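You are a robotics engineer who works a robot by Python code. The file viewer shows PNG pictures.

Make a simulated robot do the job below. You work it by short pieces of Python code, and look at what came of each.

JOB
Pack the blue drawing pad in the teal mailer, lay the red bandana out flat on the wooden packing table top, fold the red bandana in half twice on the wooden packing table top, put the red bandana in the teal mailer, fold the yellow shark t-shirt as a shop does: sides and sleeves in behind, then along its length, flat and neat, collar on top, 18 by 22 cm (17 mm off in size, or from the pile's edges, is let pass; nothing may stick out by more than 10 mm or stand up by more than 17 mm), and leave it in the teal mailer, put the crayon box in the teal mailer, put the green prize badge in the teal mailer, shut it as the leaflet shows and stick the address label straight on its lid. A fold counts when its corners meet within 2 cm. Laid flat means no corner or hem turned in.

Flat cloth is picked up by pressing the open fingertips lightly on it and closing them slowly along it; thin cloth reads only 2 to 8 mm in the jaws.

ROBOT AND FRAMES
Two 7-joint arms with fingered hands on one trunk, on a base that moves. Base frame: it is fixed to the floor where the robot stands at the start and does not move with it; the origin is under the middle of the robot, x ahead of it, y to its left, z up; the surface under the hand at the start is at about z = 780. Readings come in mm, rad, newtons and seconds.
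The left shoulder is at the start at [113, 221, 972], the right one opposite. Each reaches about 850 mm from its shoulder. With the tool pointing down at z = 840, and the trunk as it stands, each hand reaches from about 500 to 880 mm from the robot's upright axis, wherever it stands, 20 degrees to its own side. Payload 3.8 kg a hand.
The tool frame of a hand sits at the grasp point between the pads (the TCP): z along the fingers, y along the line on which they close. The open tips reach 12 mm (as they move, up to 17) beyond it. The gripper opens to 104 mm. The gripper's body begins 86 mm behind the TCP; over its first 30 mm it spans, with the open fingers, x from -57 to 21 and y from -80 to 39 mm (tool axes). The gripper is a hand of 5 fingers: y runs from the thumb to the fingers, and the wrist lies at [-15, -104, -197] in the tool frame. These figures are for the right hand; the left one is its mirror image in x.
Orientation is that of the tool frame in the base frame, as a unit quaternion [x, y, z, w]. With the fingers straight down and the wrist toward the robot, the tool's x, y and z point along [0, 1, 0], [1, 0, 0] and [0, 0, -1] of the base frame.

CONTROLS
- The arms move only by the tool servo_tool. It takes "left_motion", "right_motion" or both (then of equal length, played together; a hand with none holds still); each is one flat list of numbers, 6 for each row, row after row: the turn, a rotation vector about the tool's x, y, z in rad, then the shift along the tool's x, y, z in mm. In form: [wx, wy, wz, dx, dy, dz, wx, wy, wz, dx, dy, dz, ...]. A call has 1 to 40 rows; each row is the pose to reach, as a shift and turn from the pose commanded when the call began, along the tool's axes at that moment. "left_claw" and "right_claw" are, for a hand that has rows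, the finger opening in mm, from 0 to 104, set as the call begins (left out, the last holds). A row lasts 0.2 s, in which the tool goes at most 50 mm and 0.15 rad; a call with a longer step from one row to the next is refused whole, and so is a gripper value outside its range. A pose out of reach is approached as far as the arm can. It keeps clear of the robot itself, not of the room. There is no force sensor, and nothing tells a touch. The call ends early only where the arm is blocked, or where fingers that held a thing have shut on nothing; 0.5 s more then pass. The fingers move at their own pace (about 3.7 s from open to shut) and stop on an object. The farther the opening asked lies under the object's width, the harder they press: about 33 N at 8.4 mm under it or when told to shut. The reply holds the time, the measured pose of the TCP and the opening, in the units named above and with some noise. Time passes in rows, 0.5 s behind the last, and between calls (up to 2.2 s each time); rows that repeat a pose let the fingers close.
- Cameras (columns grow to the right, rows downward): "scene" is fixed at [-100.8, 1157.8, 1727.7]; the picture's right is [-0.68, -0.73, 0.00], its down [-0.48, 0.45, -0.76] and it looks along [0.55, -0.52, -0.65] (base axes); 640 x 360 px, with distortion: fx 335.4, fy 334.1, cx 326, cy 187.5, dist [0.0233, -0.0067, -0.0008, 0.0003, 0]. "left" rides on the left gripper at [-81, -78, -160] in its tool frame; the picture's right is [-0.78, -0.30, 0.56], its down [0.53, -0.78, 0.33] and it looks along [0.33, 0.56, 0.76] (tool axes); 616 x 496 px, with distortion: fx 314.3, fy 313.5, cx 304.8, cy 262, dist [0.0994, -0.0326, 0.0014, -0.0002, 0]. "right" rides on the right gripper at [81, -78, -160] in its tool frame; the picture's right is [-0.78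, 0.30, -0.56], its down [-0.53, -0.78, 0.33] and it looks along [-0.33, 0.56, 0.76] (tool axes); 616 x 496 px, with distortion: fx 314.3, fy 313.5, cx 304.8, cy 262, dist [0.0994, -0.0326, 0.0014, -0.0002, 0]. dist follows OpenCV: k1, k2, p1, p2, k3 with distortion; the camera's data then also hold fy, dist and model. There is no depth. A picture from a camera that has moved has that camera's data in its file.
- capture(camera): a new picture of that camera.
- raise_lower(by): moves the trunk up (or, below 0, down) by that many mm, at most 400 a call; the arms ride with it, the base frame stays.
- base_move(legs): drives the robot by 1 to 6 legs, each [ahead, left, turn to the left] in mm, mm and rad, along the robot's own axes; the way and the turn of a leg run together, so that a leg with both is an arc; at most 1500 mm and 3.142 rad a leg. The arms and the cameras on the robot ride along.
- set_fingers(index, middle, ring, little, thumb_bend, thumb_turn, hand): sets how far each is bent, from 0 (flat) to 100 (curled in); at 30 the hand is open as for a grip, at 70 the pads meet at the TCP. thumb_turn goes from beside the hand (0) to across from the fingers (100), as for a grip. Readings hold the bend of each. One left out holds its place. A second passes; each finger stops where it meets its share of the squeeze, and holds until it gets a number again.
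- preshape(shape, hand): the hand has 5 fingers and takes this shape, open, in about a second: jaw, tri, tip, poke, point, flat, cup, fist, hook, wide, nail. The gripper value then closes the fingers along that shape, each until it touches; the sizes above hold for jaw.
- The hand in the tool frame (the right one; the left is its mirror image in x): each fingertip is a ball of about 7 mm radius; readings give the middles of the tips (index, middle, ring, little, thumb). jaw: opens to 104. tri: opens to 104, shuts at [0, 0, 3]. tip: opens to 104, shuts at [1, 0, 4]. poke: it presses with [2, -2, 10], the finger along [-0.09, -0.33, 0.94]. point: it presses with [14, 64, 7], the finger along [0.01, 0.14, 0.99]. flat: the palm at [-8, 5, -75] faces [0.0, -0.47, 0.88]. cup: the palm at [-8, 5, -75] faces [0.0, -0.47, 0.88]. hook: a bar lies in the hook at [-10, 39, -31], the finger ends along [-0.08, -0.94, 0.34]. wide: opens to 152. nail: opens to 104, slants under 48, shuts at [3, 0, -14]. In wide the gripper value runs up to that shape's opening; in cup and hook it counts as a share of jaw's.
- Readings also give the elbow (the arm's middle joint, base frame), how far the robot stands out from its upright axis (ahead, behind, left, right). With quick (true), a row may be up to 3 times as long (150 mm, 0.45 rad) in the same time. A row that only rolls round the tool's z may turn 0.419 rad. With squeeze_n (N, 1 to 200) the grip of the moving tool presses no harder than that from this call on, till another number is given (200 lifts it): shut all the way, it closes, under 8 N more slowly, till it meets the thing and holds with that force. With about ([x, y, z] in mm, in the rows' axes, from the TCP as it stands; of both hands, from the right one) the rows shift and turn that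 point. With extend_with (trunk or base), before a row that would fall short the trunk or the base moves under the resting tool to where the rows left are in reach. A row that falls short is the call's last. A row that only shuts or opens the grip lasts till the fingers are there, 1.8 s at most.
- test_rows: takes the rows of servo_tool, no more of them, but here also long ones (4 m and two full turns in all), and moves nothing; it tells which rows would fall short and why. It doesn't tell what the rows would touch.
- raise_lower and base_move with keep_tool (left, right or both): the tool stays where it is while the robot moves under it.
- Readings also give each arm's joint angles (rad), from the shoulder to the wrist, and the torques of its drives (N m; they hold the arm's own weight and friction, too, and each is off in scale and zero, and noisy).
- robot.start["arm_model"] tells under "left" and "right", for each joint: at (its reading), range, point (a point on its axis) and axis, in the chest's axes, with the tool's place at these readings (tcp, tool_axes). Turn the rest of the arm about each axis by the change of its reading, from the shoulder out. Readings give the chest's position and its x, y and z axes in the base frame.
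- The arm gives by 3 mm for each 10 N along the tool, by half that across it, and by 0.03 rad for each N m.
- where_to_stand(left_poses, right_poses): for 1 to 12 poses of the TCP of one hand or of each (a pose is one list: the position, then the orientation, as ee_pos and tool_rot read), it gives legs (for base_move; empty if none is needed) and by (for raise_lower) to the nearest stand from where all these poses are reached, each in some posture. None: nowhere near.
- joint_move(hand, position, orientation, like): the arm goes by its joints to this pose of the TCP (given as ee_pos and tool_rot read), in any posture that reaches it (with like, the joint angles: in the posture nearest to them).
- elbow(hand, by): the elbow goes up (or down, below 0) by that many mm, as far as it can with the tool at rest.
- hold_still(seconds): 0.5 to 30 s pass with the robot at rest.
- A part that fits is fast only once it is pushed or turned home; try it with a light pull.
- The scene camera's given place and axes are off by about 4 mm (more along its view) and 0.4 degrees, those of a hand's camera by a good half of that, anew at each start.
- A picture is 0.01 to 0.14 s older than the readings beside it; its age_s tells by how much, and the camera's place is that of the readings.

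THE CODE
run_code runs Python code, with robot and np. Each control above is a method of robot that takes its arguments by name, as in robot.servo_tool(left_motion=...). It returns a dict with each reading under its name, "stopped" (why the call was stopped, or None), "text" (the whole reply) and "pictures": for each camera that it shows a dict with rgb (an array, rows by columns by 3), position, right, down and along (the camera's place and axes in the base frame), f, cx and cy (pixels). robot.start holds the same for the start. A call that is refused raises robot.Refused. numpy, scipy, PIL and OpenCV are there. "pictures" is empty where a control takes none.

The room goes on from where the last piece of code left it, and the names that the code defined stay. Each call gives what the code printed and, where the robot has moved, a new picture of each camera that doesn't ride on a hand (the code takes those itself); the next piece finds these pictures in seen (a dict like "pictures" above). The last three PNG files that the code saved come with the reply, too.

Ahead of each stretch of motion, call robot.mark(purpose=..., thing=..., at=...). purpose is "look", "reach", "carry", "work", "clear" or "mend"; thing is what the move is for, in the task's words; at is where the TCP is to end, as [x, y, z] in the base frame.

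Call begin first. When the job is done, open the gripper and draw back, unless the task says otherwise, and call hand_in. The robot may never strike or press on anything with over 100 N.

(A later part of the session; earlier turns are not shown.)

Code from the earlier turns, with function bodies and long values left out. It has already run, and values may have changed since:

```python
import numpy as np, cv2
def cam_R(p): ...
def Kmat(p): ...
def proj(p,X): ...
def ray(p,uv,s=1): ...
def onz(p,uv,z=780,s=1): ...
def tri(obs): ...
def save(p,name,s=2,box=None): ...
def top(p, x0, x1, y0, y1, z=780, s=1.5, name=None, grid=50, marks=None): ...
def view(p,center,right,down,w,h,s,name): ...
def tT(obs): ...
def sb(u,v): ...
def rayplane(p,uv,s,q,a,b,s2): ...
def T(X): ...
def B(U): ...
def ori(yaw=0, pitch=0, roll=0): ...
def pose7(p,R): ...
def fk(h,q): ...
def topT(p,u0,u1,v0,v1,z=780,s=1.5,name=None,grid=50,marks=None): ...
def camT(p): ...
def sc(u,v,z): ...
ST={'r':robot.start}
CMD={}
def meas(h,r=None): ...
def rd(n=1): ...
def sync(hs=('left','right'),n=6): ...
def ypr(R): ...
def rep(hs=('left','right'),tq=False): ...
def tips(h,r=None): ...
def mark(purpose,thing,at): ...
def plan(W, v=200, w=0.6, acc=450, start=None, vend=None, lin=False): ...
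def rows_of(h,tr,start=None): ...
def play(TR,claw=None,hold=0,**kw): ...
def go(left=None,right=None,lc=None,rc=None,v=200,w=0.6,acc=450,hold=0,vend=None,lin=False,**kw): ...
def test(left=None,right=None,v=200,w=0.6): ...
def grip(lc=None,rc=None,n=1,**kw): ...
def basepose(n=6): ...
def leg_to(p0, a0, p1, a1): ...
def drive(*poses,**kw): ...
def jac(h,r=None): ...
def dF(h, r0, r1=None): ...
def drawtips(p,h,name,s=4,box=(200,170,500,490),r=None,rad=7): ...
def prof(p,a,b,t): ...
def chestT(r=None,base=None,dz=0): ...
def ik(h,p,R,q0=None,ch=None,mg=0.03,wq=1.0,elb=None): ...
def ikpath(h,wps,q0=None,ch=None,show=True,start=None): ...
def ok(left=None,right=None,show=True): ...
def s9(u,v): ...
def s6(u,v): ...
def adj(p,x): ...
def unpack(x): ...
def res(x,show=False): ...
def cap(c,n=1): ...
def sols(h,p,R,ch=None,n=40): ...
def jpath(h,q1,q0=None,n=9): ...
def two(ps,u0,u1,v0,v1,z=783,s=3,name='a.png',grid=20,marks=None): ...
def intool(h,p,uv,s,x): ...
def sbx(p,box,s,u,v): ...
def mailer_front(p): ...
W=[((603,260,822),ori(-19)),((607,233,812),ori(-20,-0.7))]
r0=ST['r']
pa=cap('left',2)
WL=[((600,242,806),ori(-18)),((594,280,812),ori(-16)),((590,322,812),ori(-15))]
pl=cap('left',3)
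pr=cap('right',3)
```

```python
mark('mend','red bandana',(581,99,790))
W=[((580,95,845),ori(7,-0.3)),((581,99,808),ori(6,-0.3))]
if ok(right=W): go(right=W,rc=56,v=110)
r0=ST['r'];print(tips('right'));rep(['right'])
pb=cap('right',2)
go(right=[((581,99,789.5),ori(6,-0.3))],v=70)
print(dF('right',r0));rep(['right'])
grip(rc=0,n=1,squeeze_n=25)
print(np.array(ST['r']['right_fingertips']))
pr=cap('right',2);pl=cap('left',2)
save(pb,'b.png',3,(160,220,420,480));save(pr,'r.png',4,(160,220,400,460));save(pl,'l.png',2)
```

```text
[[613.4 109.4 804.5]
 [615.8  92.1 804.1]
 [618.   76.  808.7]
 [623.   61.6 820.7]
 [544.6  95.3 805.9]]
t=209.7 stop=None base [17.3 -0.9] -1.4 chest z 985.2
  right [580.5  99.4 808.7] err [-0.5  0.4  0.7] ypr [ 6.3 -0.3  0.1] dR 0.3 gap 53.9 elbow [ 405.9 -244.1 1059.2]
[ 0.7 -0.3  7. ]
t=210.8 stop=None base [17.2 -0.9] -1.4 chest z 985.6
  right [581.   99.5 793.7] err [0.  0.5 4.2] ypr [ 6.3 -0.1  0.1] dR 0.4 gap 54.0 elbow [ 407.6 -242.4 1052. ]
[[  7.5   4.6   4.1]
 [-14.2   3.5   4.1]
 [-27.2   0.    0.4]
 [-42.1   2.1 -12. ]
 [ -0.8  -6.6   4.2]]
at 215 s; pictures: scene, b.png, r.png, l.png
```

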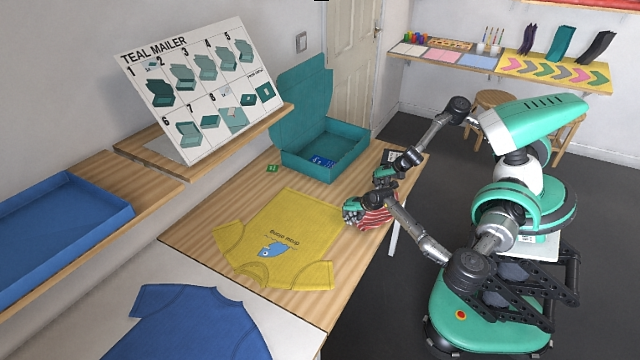

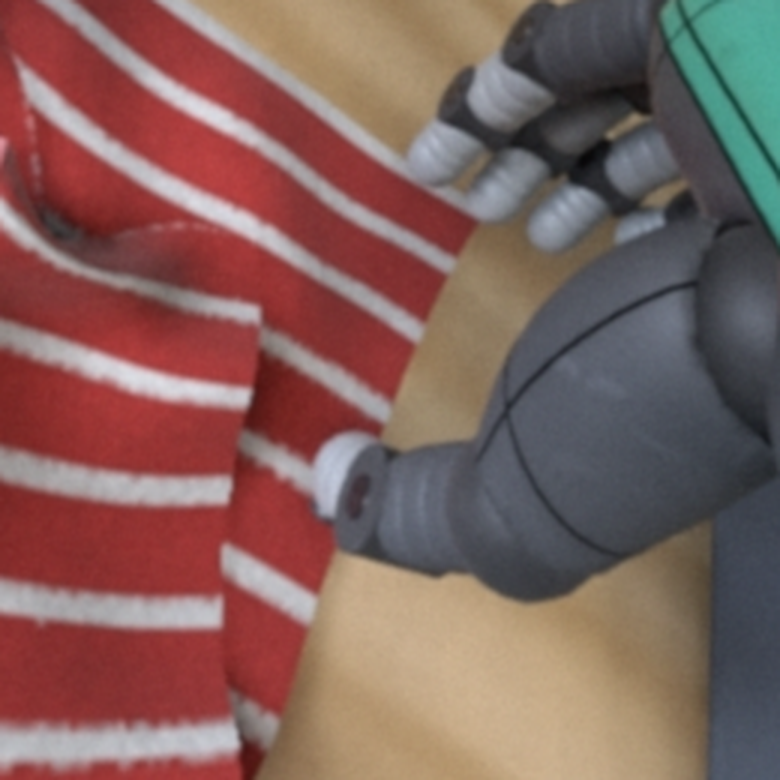

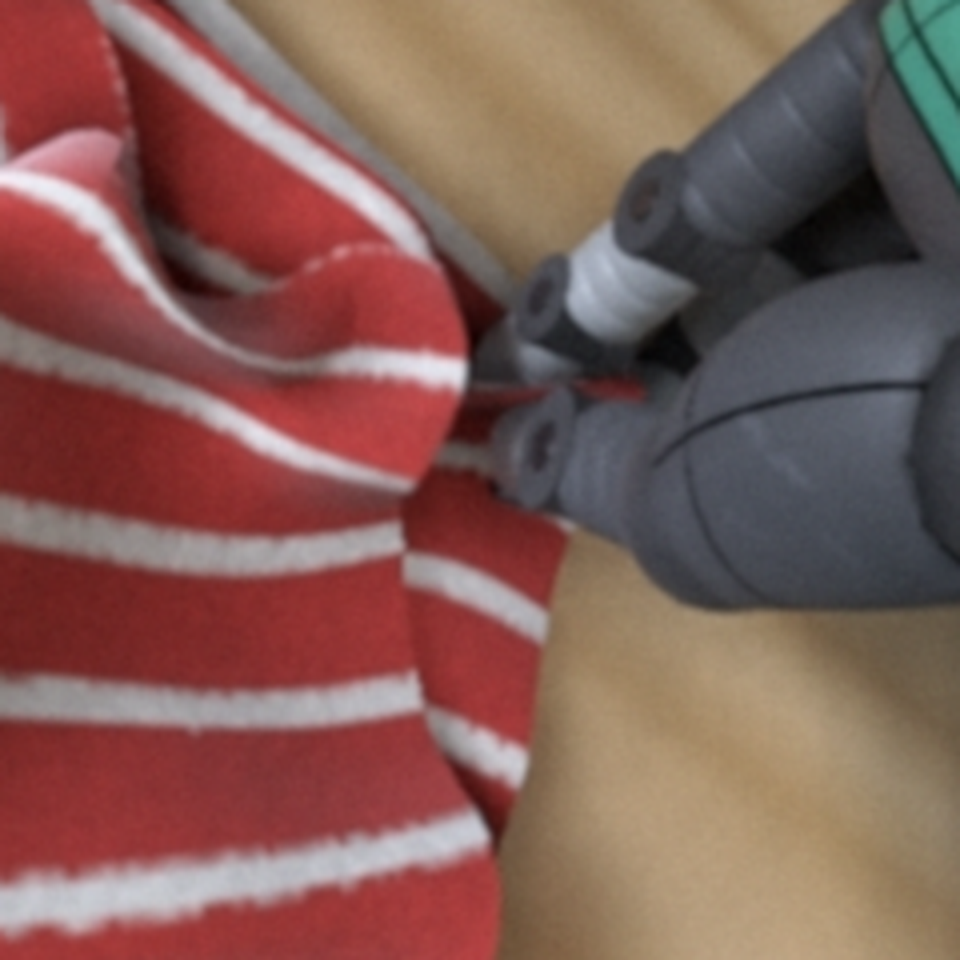

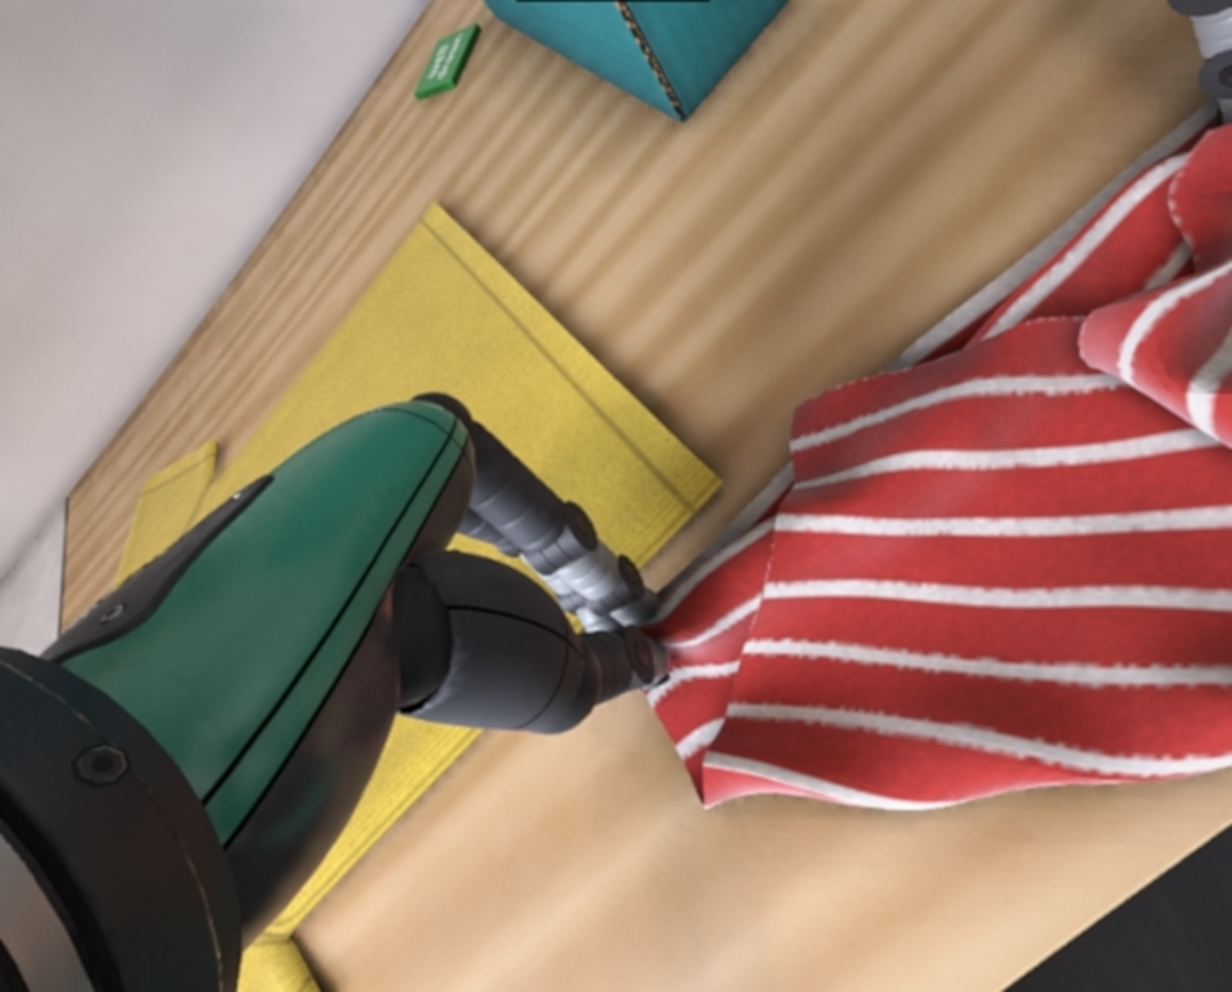

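```python
def chk(h,wps,base=None,dz=0,q0=None,show=True):
    ch=chestT(base=base,dz=dz);q=q0;out=[]
    for p,R in wps:
        q,e,E=ik(h,p,R,q,ch,mg=0.04);out.append(round(e,1))
    if show: print(h,base,out,np.round(q,2).tolist(),E)
    return q,max(out)
for b in [(17,-1,-1.4),(-20,0,-1.4),(-40,0,-1.4),(-40,60,-1.4)]:
    for h,v,y in [('left',258,-10),('right',28,8)]:
        chk(h,[((580,v+40,900),ori(y)),((620,v,1030),ori(y,10)),((725,v,1020),ori(y,15)),((600,v,870),ori(y,10)),((500,v,835),ori(y,0)),((420,v,825),ori(y,-8)),((480,v,870),ori(y,-8)),((575,v,800),ori(y,0))],b)
```

```text
left (17, -1, -1.4) [0.0, 0.0, 0.0, 0.0, 0.0, 22.8, 0.0, 0.0] [-1.11, 1.75, 1.56, 2.15, 1.23, -1.1, 0.69] [220.8 499.6 977.8]
right (17, -1, -1.4) [0.0, 0.0, 0.0, 0.0, 0.0, 0.0, 0.0, 0.0] [2.24, 0.41, -1.78, 1.89, -1.99, 1.26, -1.71] [ 393.6 -317.2 1045.1]
left (-20, 0, -1.4) [0.0, 0.0, 0.0, 0.0, 0.0, 0.0, 0.0, 0.0] [-0.79, 1.88, 1.19, 2.0, 1.3, -1.0, 0.68] [ 211.3  488.2 1006.7]
right (-20, 0, -1.4) [0.0, 0.0, 0.0, 0.0, 0.0, 0.0, 0.0, 0.0] [2.21, 0.38, -1.78, 1.75, -1.98, 1.21, -1.81] [ 361.  -307.9 1039.1]
left (-40, 0, -1.4) [0.0, 0.0, 0.0, 0.0, 0.0, 0.0, 0.0, 0.0] [-0.81, 1.94, 1.2, 1.92, 1.32, -0.98, 0.66] [ 206.1  480.8 1010.7]
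right (-40, 0, -1.4) [0.0, 0.0, 0.0, 0.0, 0.0, 0.0, 0.0, 0.0] [2.19, 0.36, -1.78, 1.67, -1.97, 1.19, -1.87] [ 343.8 -301.6 1035.1]
left (-40, 60, -1.4) [0.0, 0.0, 0.0, 0.0, 0.0, 0.0, 0.0, 0.0] [-0.79, 2.08, 1.18, 1.95, 1.27, -0.99, 0.85] [ 238.8  518.8 1026.2]
right (-40, 60, -1.4) [0.0, 0.0, 0.0, 0.0, 0.0, 0.0, 0.0, 0.0] [2.2, 0.54, -1.78, 1.78, -1.98, 1.16, -1.93] [ 324.3 -292.9 1031.4]
at 215 s; pictures: none, as the robot has not moved
```

```python
def fixcmd(h,d=None):
    p,R=meas(h); d=(p-CMD[h][0]) if d is None else np.array(d,float)
    CMD[h]=(CMD[h][0]+d,CMD[h][1])
fixcmd('left',(-2.6,-4.7,-1.3))
mark('mend','red bandana',(700,145,1040))
WL=[((585,320,850),ori(-12)),((600,305,960),ori(-11,5)),((690,270,1045),ori(-10,10)),((735,259,1045),ori(-10,12))]
WR=[((583,94,850),ori(8)),((600,76,960),ori(8,5)),((690,39,1045),ori(8,10)),((735,28,1045),ori(8,12))]
if ok(left=WL,right=WR): go(left=WL,right=WR,v=220,hold=3)
pl=cap('left',2);pr=cap('right',2);ps=cap('scene',6);rep(tq=True)
save(pl,'l.png',2);save(pr,'r.png',2);save(ps,'s.png',6,(290,90,460,250))
```

```text
t=218.6 stop=None base [17.3 -0.9] -1.4 chest z 985.5
  left [ 735.3  258.8 1045.7] err [ 0.3 -0.2  0.7] ypr [-9.9 12.1  0.1] dR 0.2 gap 0.0 elbow [ 315.6  416.7 1090.8]
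     q [-0.57, 2.29, 1.37, 1.31, 1.63, -1.12, 0.33] tq [14.81, 3.2, 6.74, -2.13, -0.32, 0.82, -0.04] bend [68.0, 70.0, 72.0, 72.0, 70.0, 100.0]
  right [ 735.    28.3 1045.4] err [-0.   0.3  0.4] ypr [ 8.  12.  -0.1] dR 0.1 gap 0.0 elbow [ 384.1 -237.  1112.1]
     q [2.45, 0.13, -1.6, 1.01, -1.75, 1.24, -2.35] tq [16.37, 2.63, 6.21, -1.34, -0.64, -0.51, 0.1] bend [68.0, 71.0, 72.0, 72.0, 70.0, 100.0]
at 220 s; pictures: scene, l.png, r.png, s.png
```

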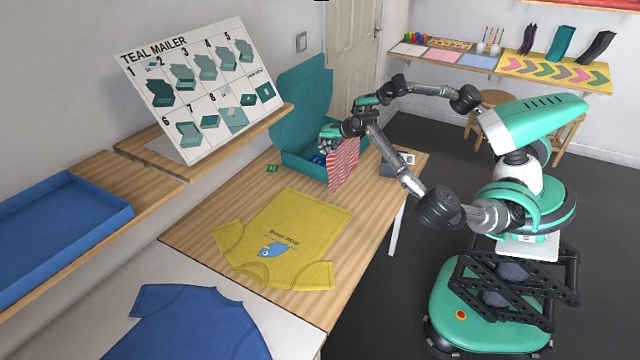

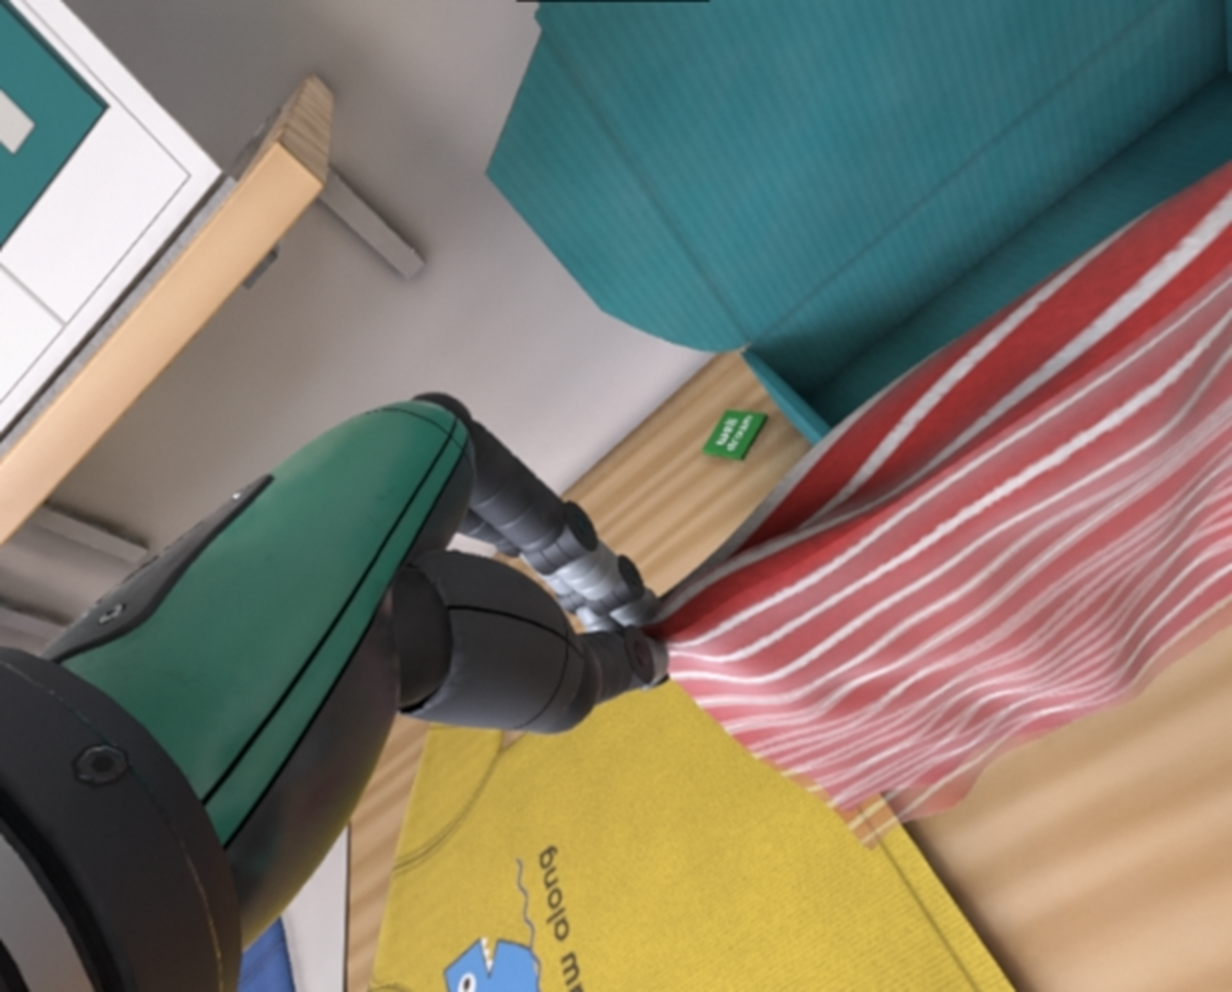

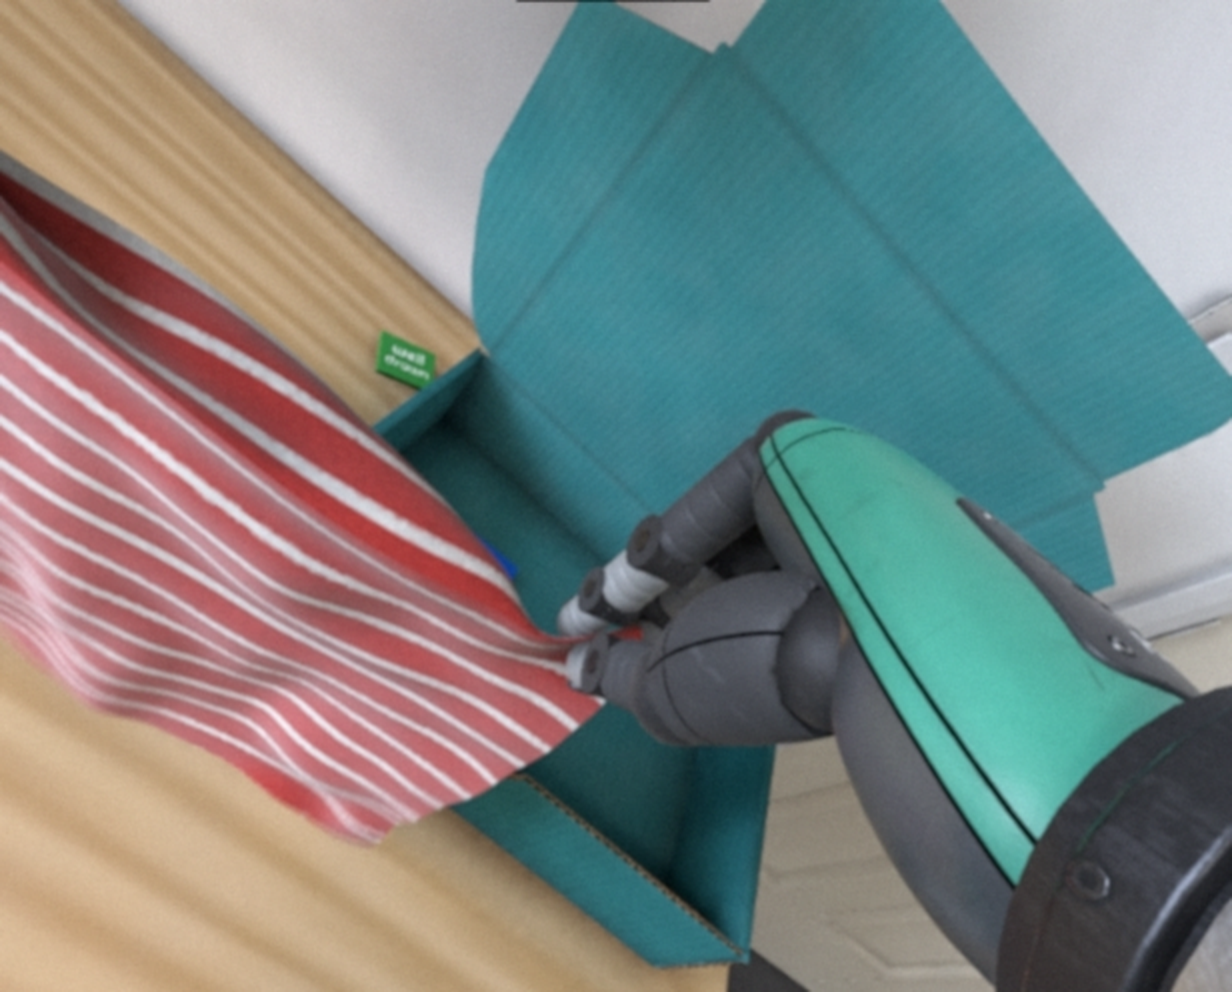

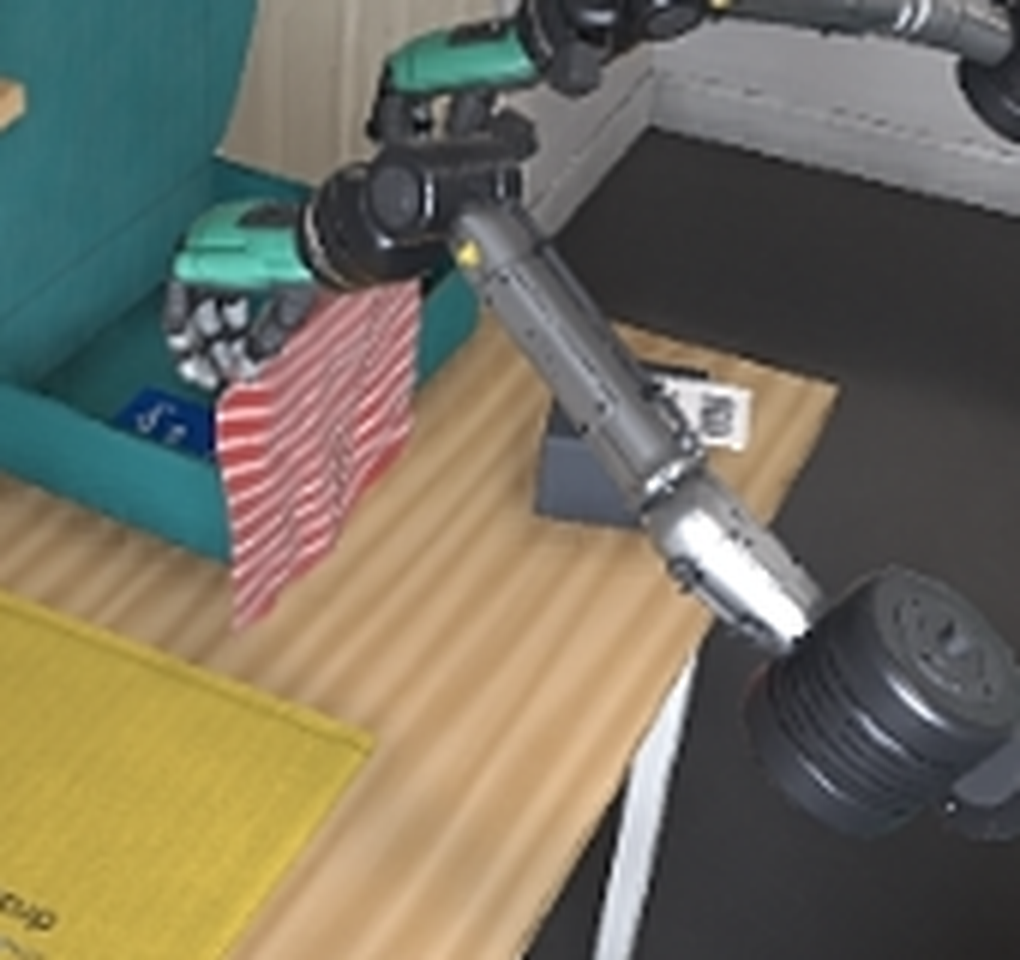

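```python
mark('mend','red bandana',(428,160,830))
path=[(728,0,1008,12),(695,0,965,12),(620,2,908,10),(530,8,872,6),(478,20,842,0)]
WL=[((u,259+d,z),ori(-10,p)) for u,d,z,p in path];WR=[((u,27+d,z+1),ori(8,p)) for u,d,z,p in path]
if ok(left=WL,right=WR):
    go(left=WL,right=WR,v=170)
    c0={h:CMD[h] for h in CMD}
    drive((-30,0,None))
pl=cap('left',2);pr=cap('right',2);ps=cap('scene',6);rep(tq=True)
save(pr,'r.png',2);save(ps,'s.png',7,(320,140,460,260))
two([pl,pr],400,720,-20,340,782,2,'t.png',50,[])
```

```text
t=224.6 stop=None base [-27.6   0.1] -1.2 chest z 986.9
  left [432.2 278.3 841.2] err [0. 0. 0.] ypr [-9.8 -0.1 -0.2] dR 0.0 gap 0.0 elbow [ 83.7 512.6 955.9]
     q [-0.6, 1.42, 1.25, 2.44, 1.37, -1.28, 0.61] tq [6.24, 3.95, 6.33, -1.07, -0.53, 0.44, -0.02] bend [68.0, 70.0, 72.0, 72.0, 70.0, 100.0]
  right [431.7  47.  843. ] err [0. 0. 0.] ypr [ 7.9 -0.1 -0.1] dR 0.0 gap 0.0 elbow [ 334.3 -307.2 1090.9]
     q [2.39, 0.38, -1.71, 2.13, -1.85, 1.4, -1.49] tq [11.55, 0.9, 7.56, -1.91, -0.58, 0.41, 0.02] bend [67.0, 70.0, 72.0, 72.0, 70.0, 100.0]
at 225 s; pictures: scene, s.png, t.png, t.png
```

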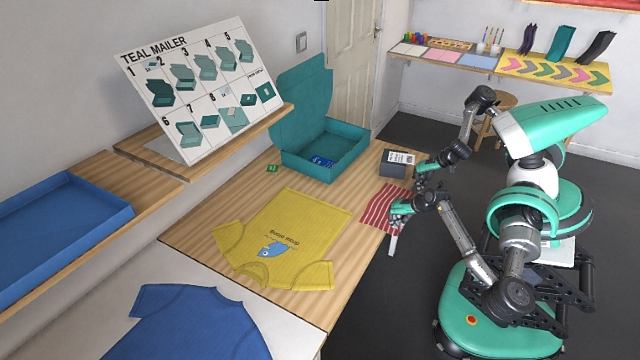

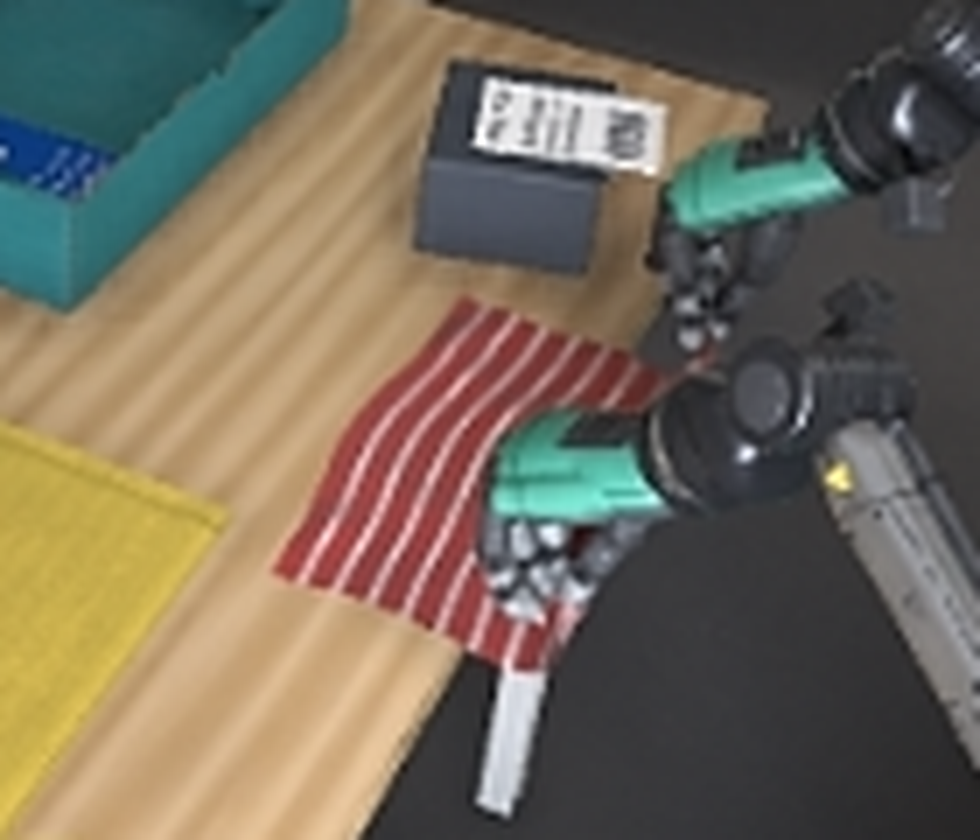

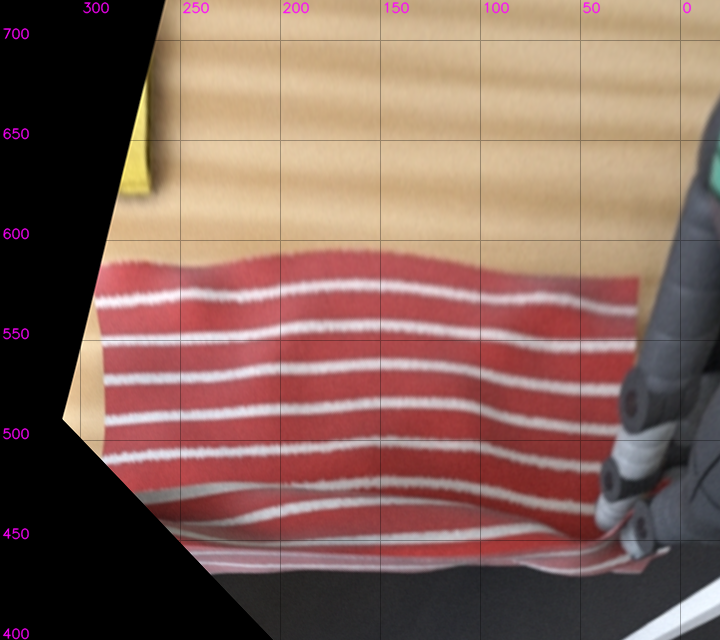

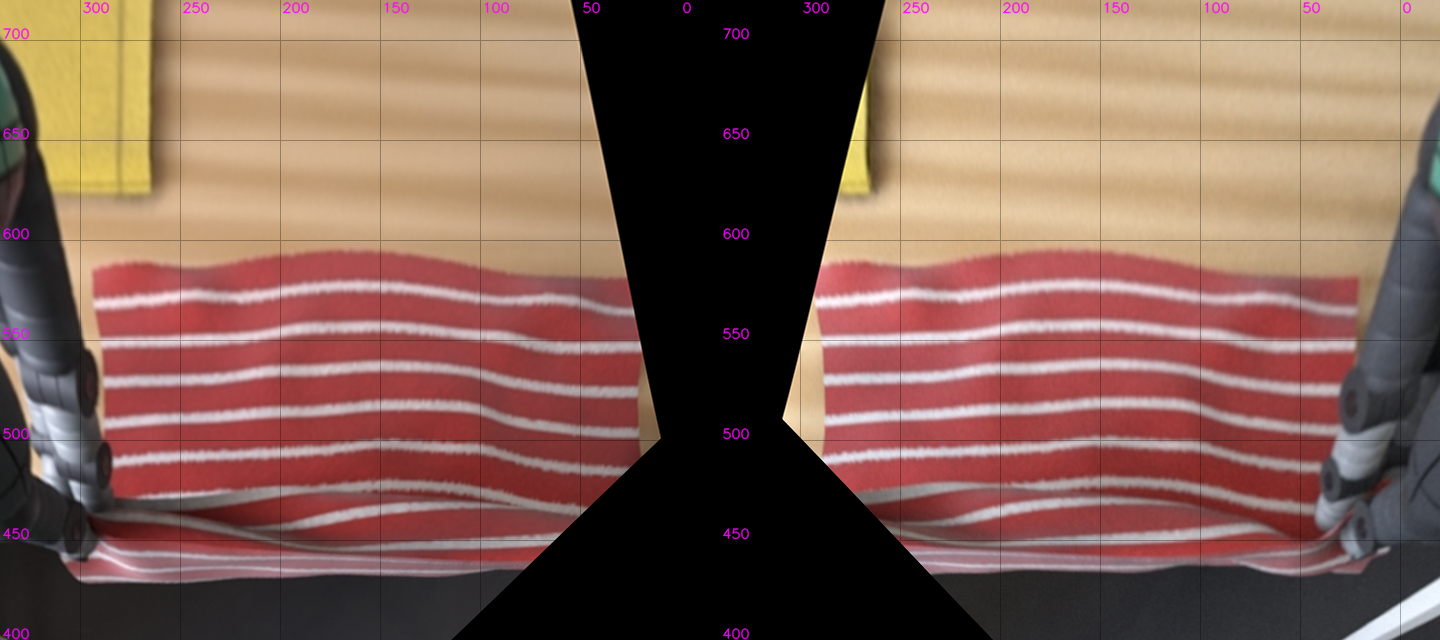

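```python
mark('work','red bandana',(512,160,822))
path=[(452,860,4),(488,850,12),(511,822,18)]
WL=[((u+2,v,z),ori(-10,p)) for (u,z,p),v in zip(path,[277,276,275])];WR=[((u-2,v,z+3),ori(10,p)) for (u,z,p),v in zip(path,[45,43,42])]
if ok(left=WL,right=WR): go(left=WL,right=WR,v=110,hold=1)
pl=cap('left',2);pr=cap('right',2);ps=cap('scene',6);rep()
save(pl,'l.png',2);save(pr,'r.png',2);save(ps,'s.png',9,(335,160,435,250))
```

```text
t=226.5 stop=None base [-27.5   0.2] -1.1 chest z 987.0
  left [512.1 274.6 822.8] err [-0.9 -0.4  0.8] ypr [-9.9 18.1  0.1] dR 0.2 gap 0.0 elbow [ 92.1 512.3 956. ]
  right [507.9  42.6 825.7] err [-1.1  0.6  0.7] ypr [10.2 18.   0.2] dR 0.3 gap 0.0 elbow [ 339.6 -317.2 1069.9]
at 227 s; pictures: scene, l.png, r.png, s.png
```

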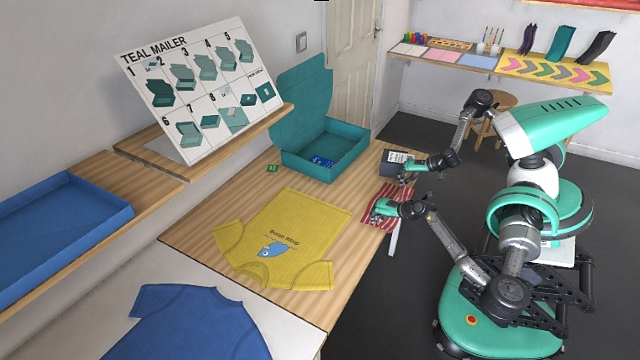

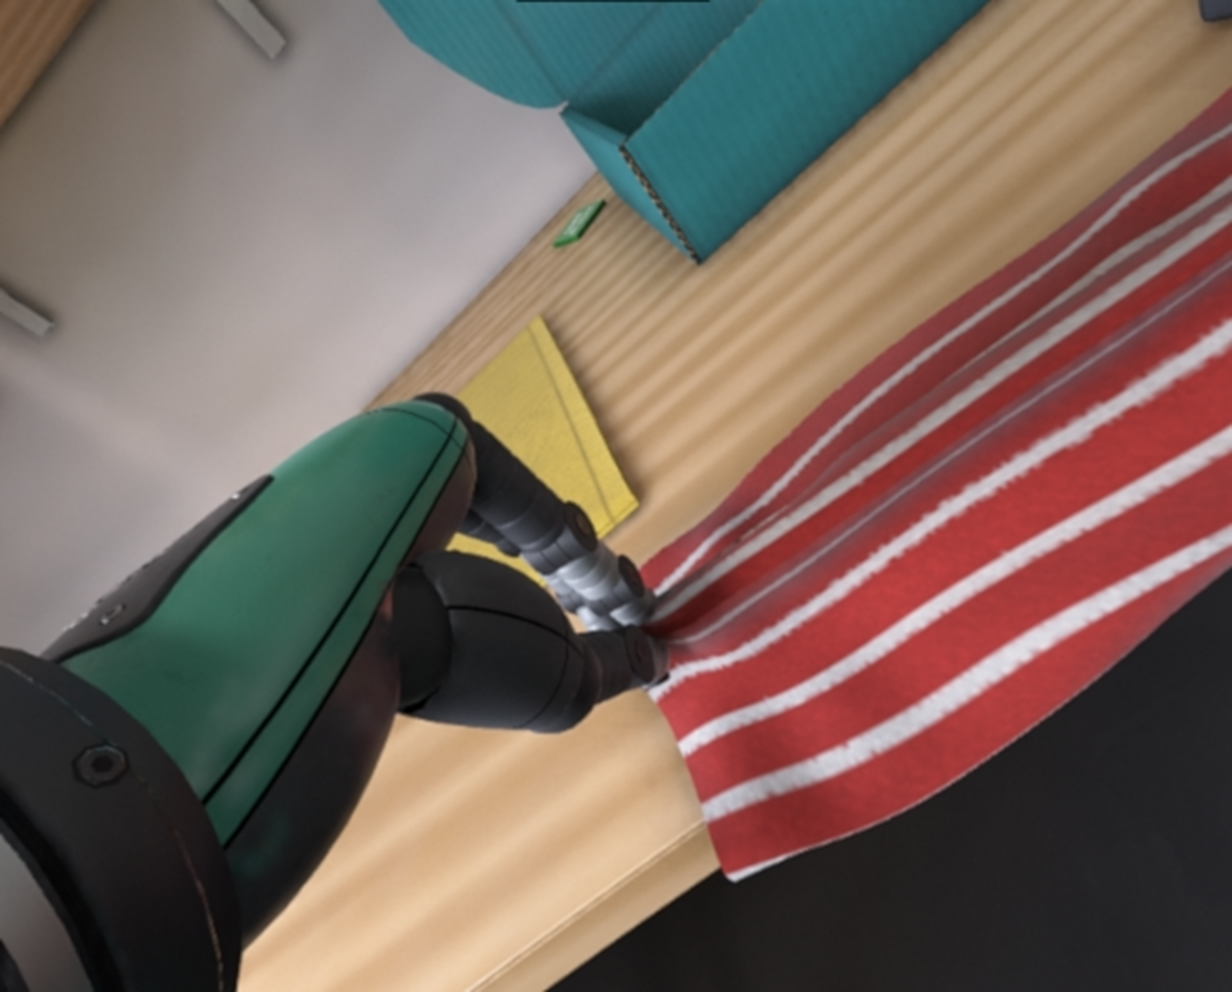

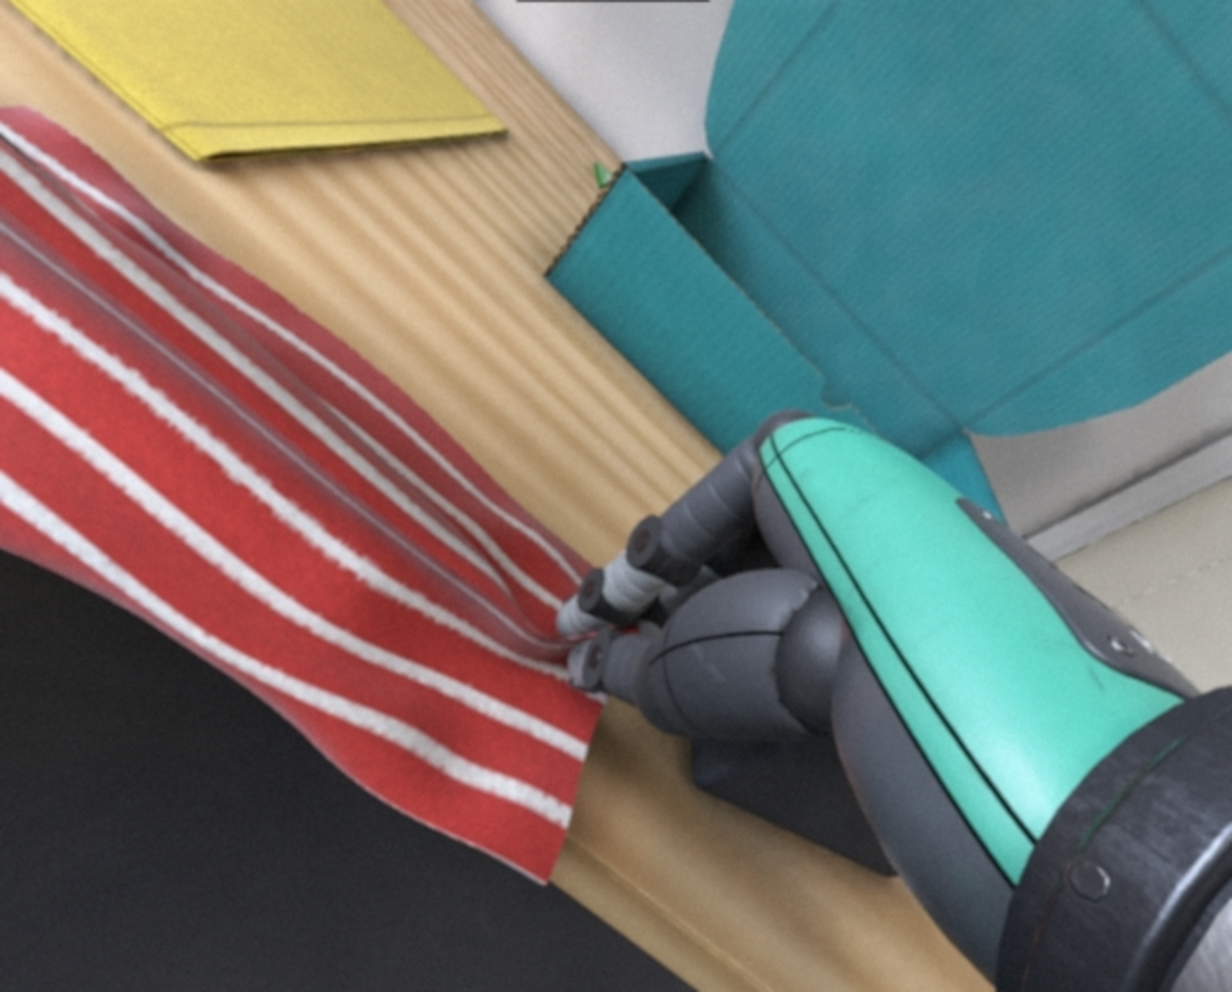

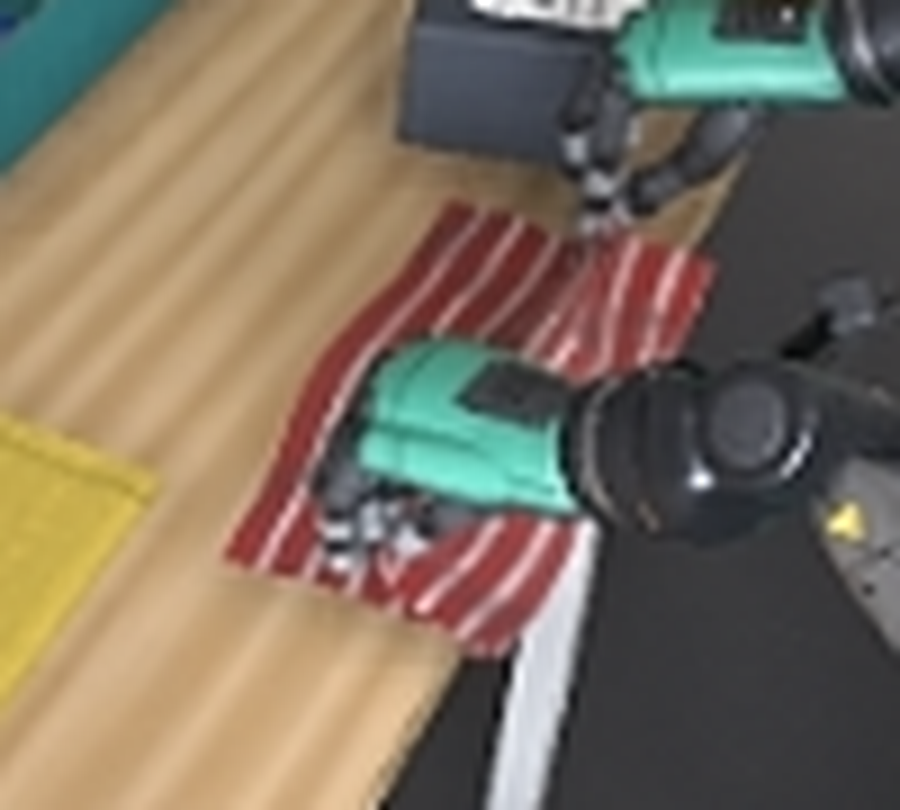

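```python
print(T(onz(pl,(733,880),787,2)),T(onz(pr,(547,883),787,2)))
mark('clear','red bandana',(530,160,890))
WL=[((518,275,823),ori(-10,18)),((526,276,832),ori(-10,16))];WR=[((514,42,826),ori(10,18)),((522,43,836),ori(10,16))]
go(left=WL,right=WR,lc=64,rc=64,v=12,acc=40)
print('rows done');rep()
pl=cap('left',2);pr=cap('right',2);ps=cap('scene',6)
save(pl,'l.png',2);save(pr,'r.png',2);save(ps,'s.png',9,(335,160,435,250))
```

```text
[453.9 288.  787. ] [459.5  15.3 787. ]
rows done
t=230.4 stop=None base [-27.5   0.2] -1.1 chest z 987.0
  left [525.2 276.6 832.4] err [-0.8  0.6  0.4] ypr [-9.9 16.4 -0.1] dR 0.4 gap 62.4 elbow [108.9 512.1 967. ]
  right [521.3  44.3 836.7] err [-0.7  1.3  0.7] ypr [10.2 16.1  0. ] dR 0.2 gap 64.5 elbow [ 337.7 -316.6 1073.9]
at 230 s; pictures: scene, l.png, r.png, s.png
```

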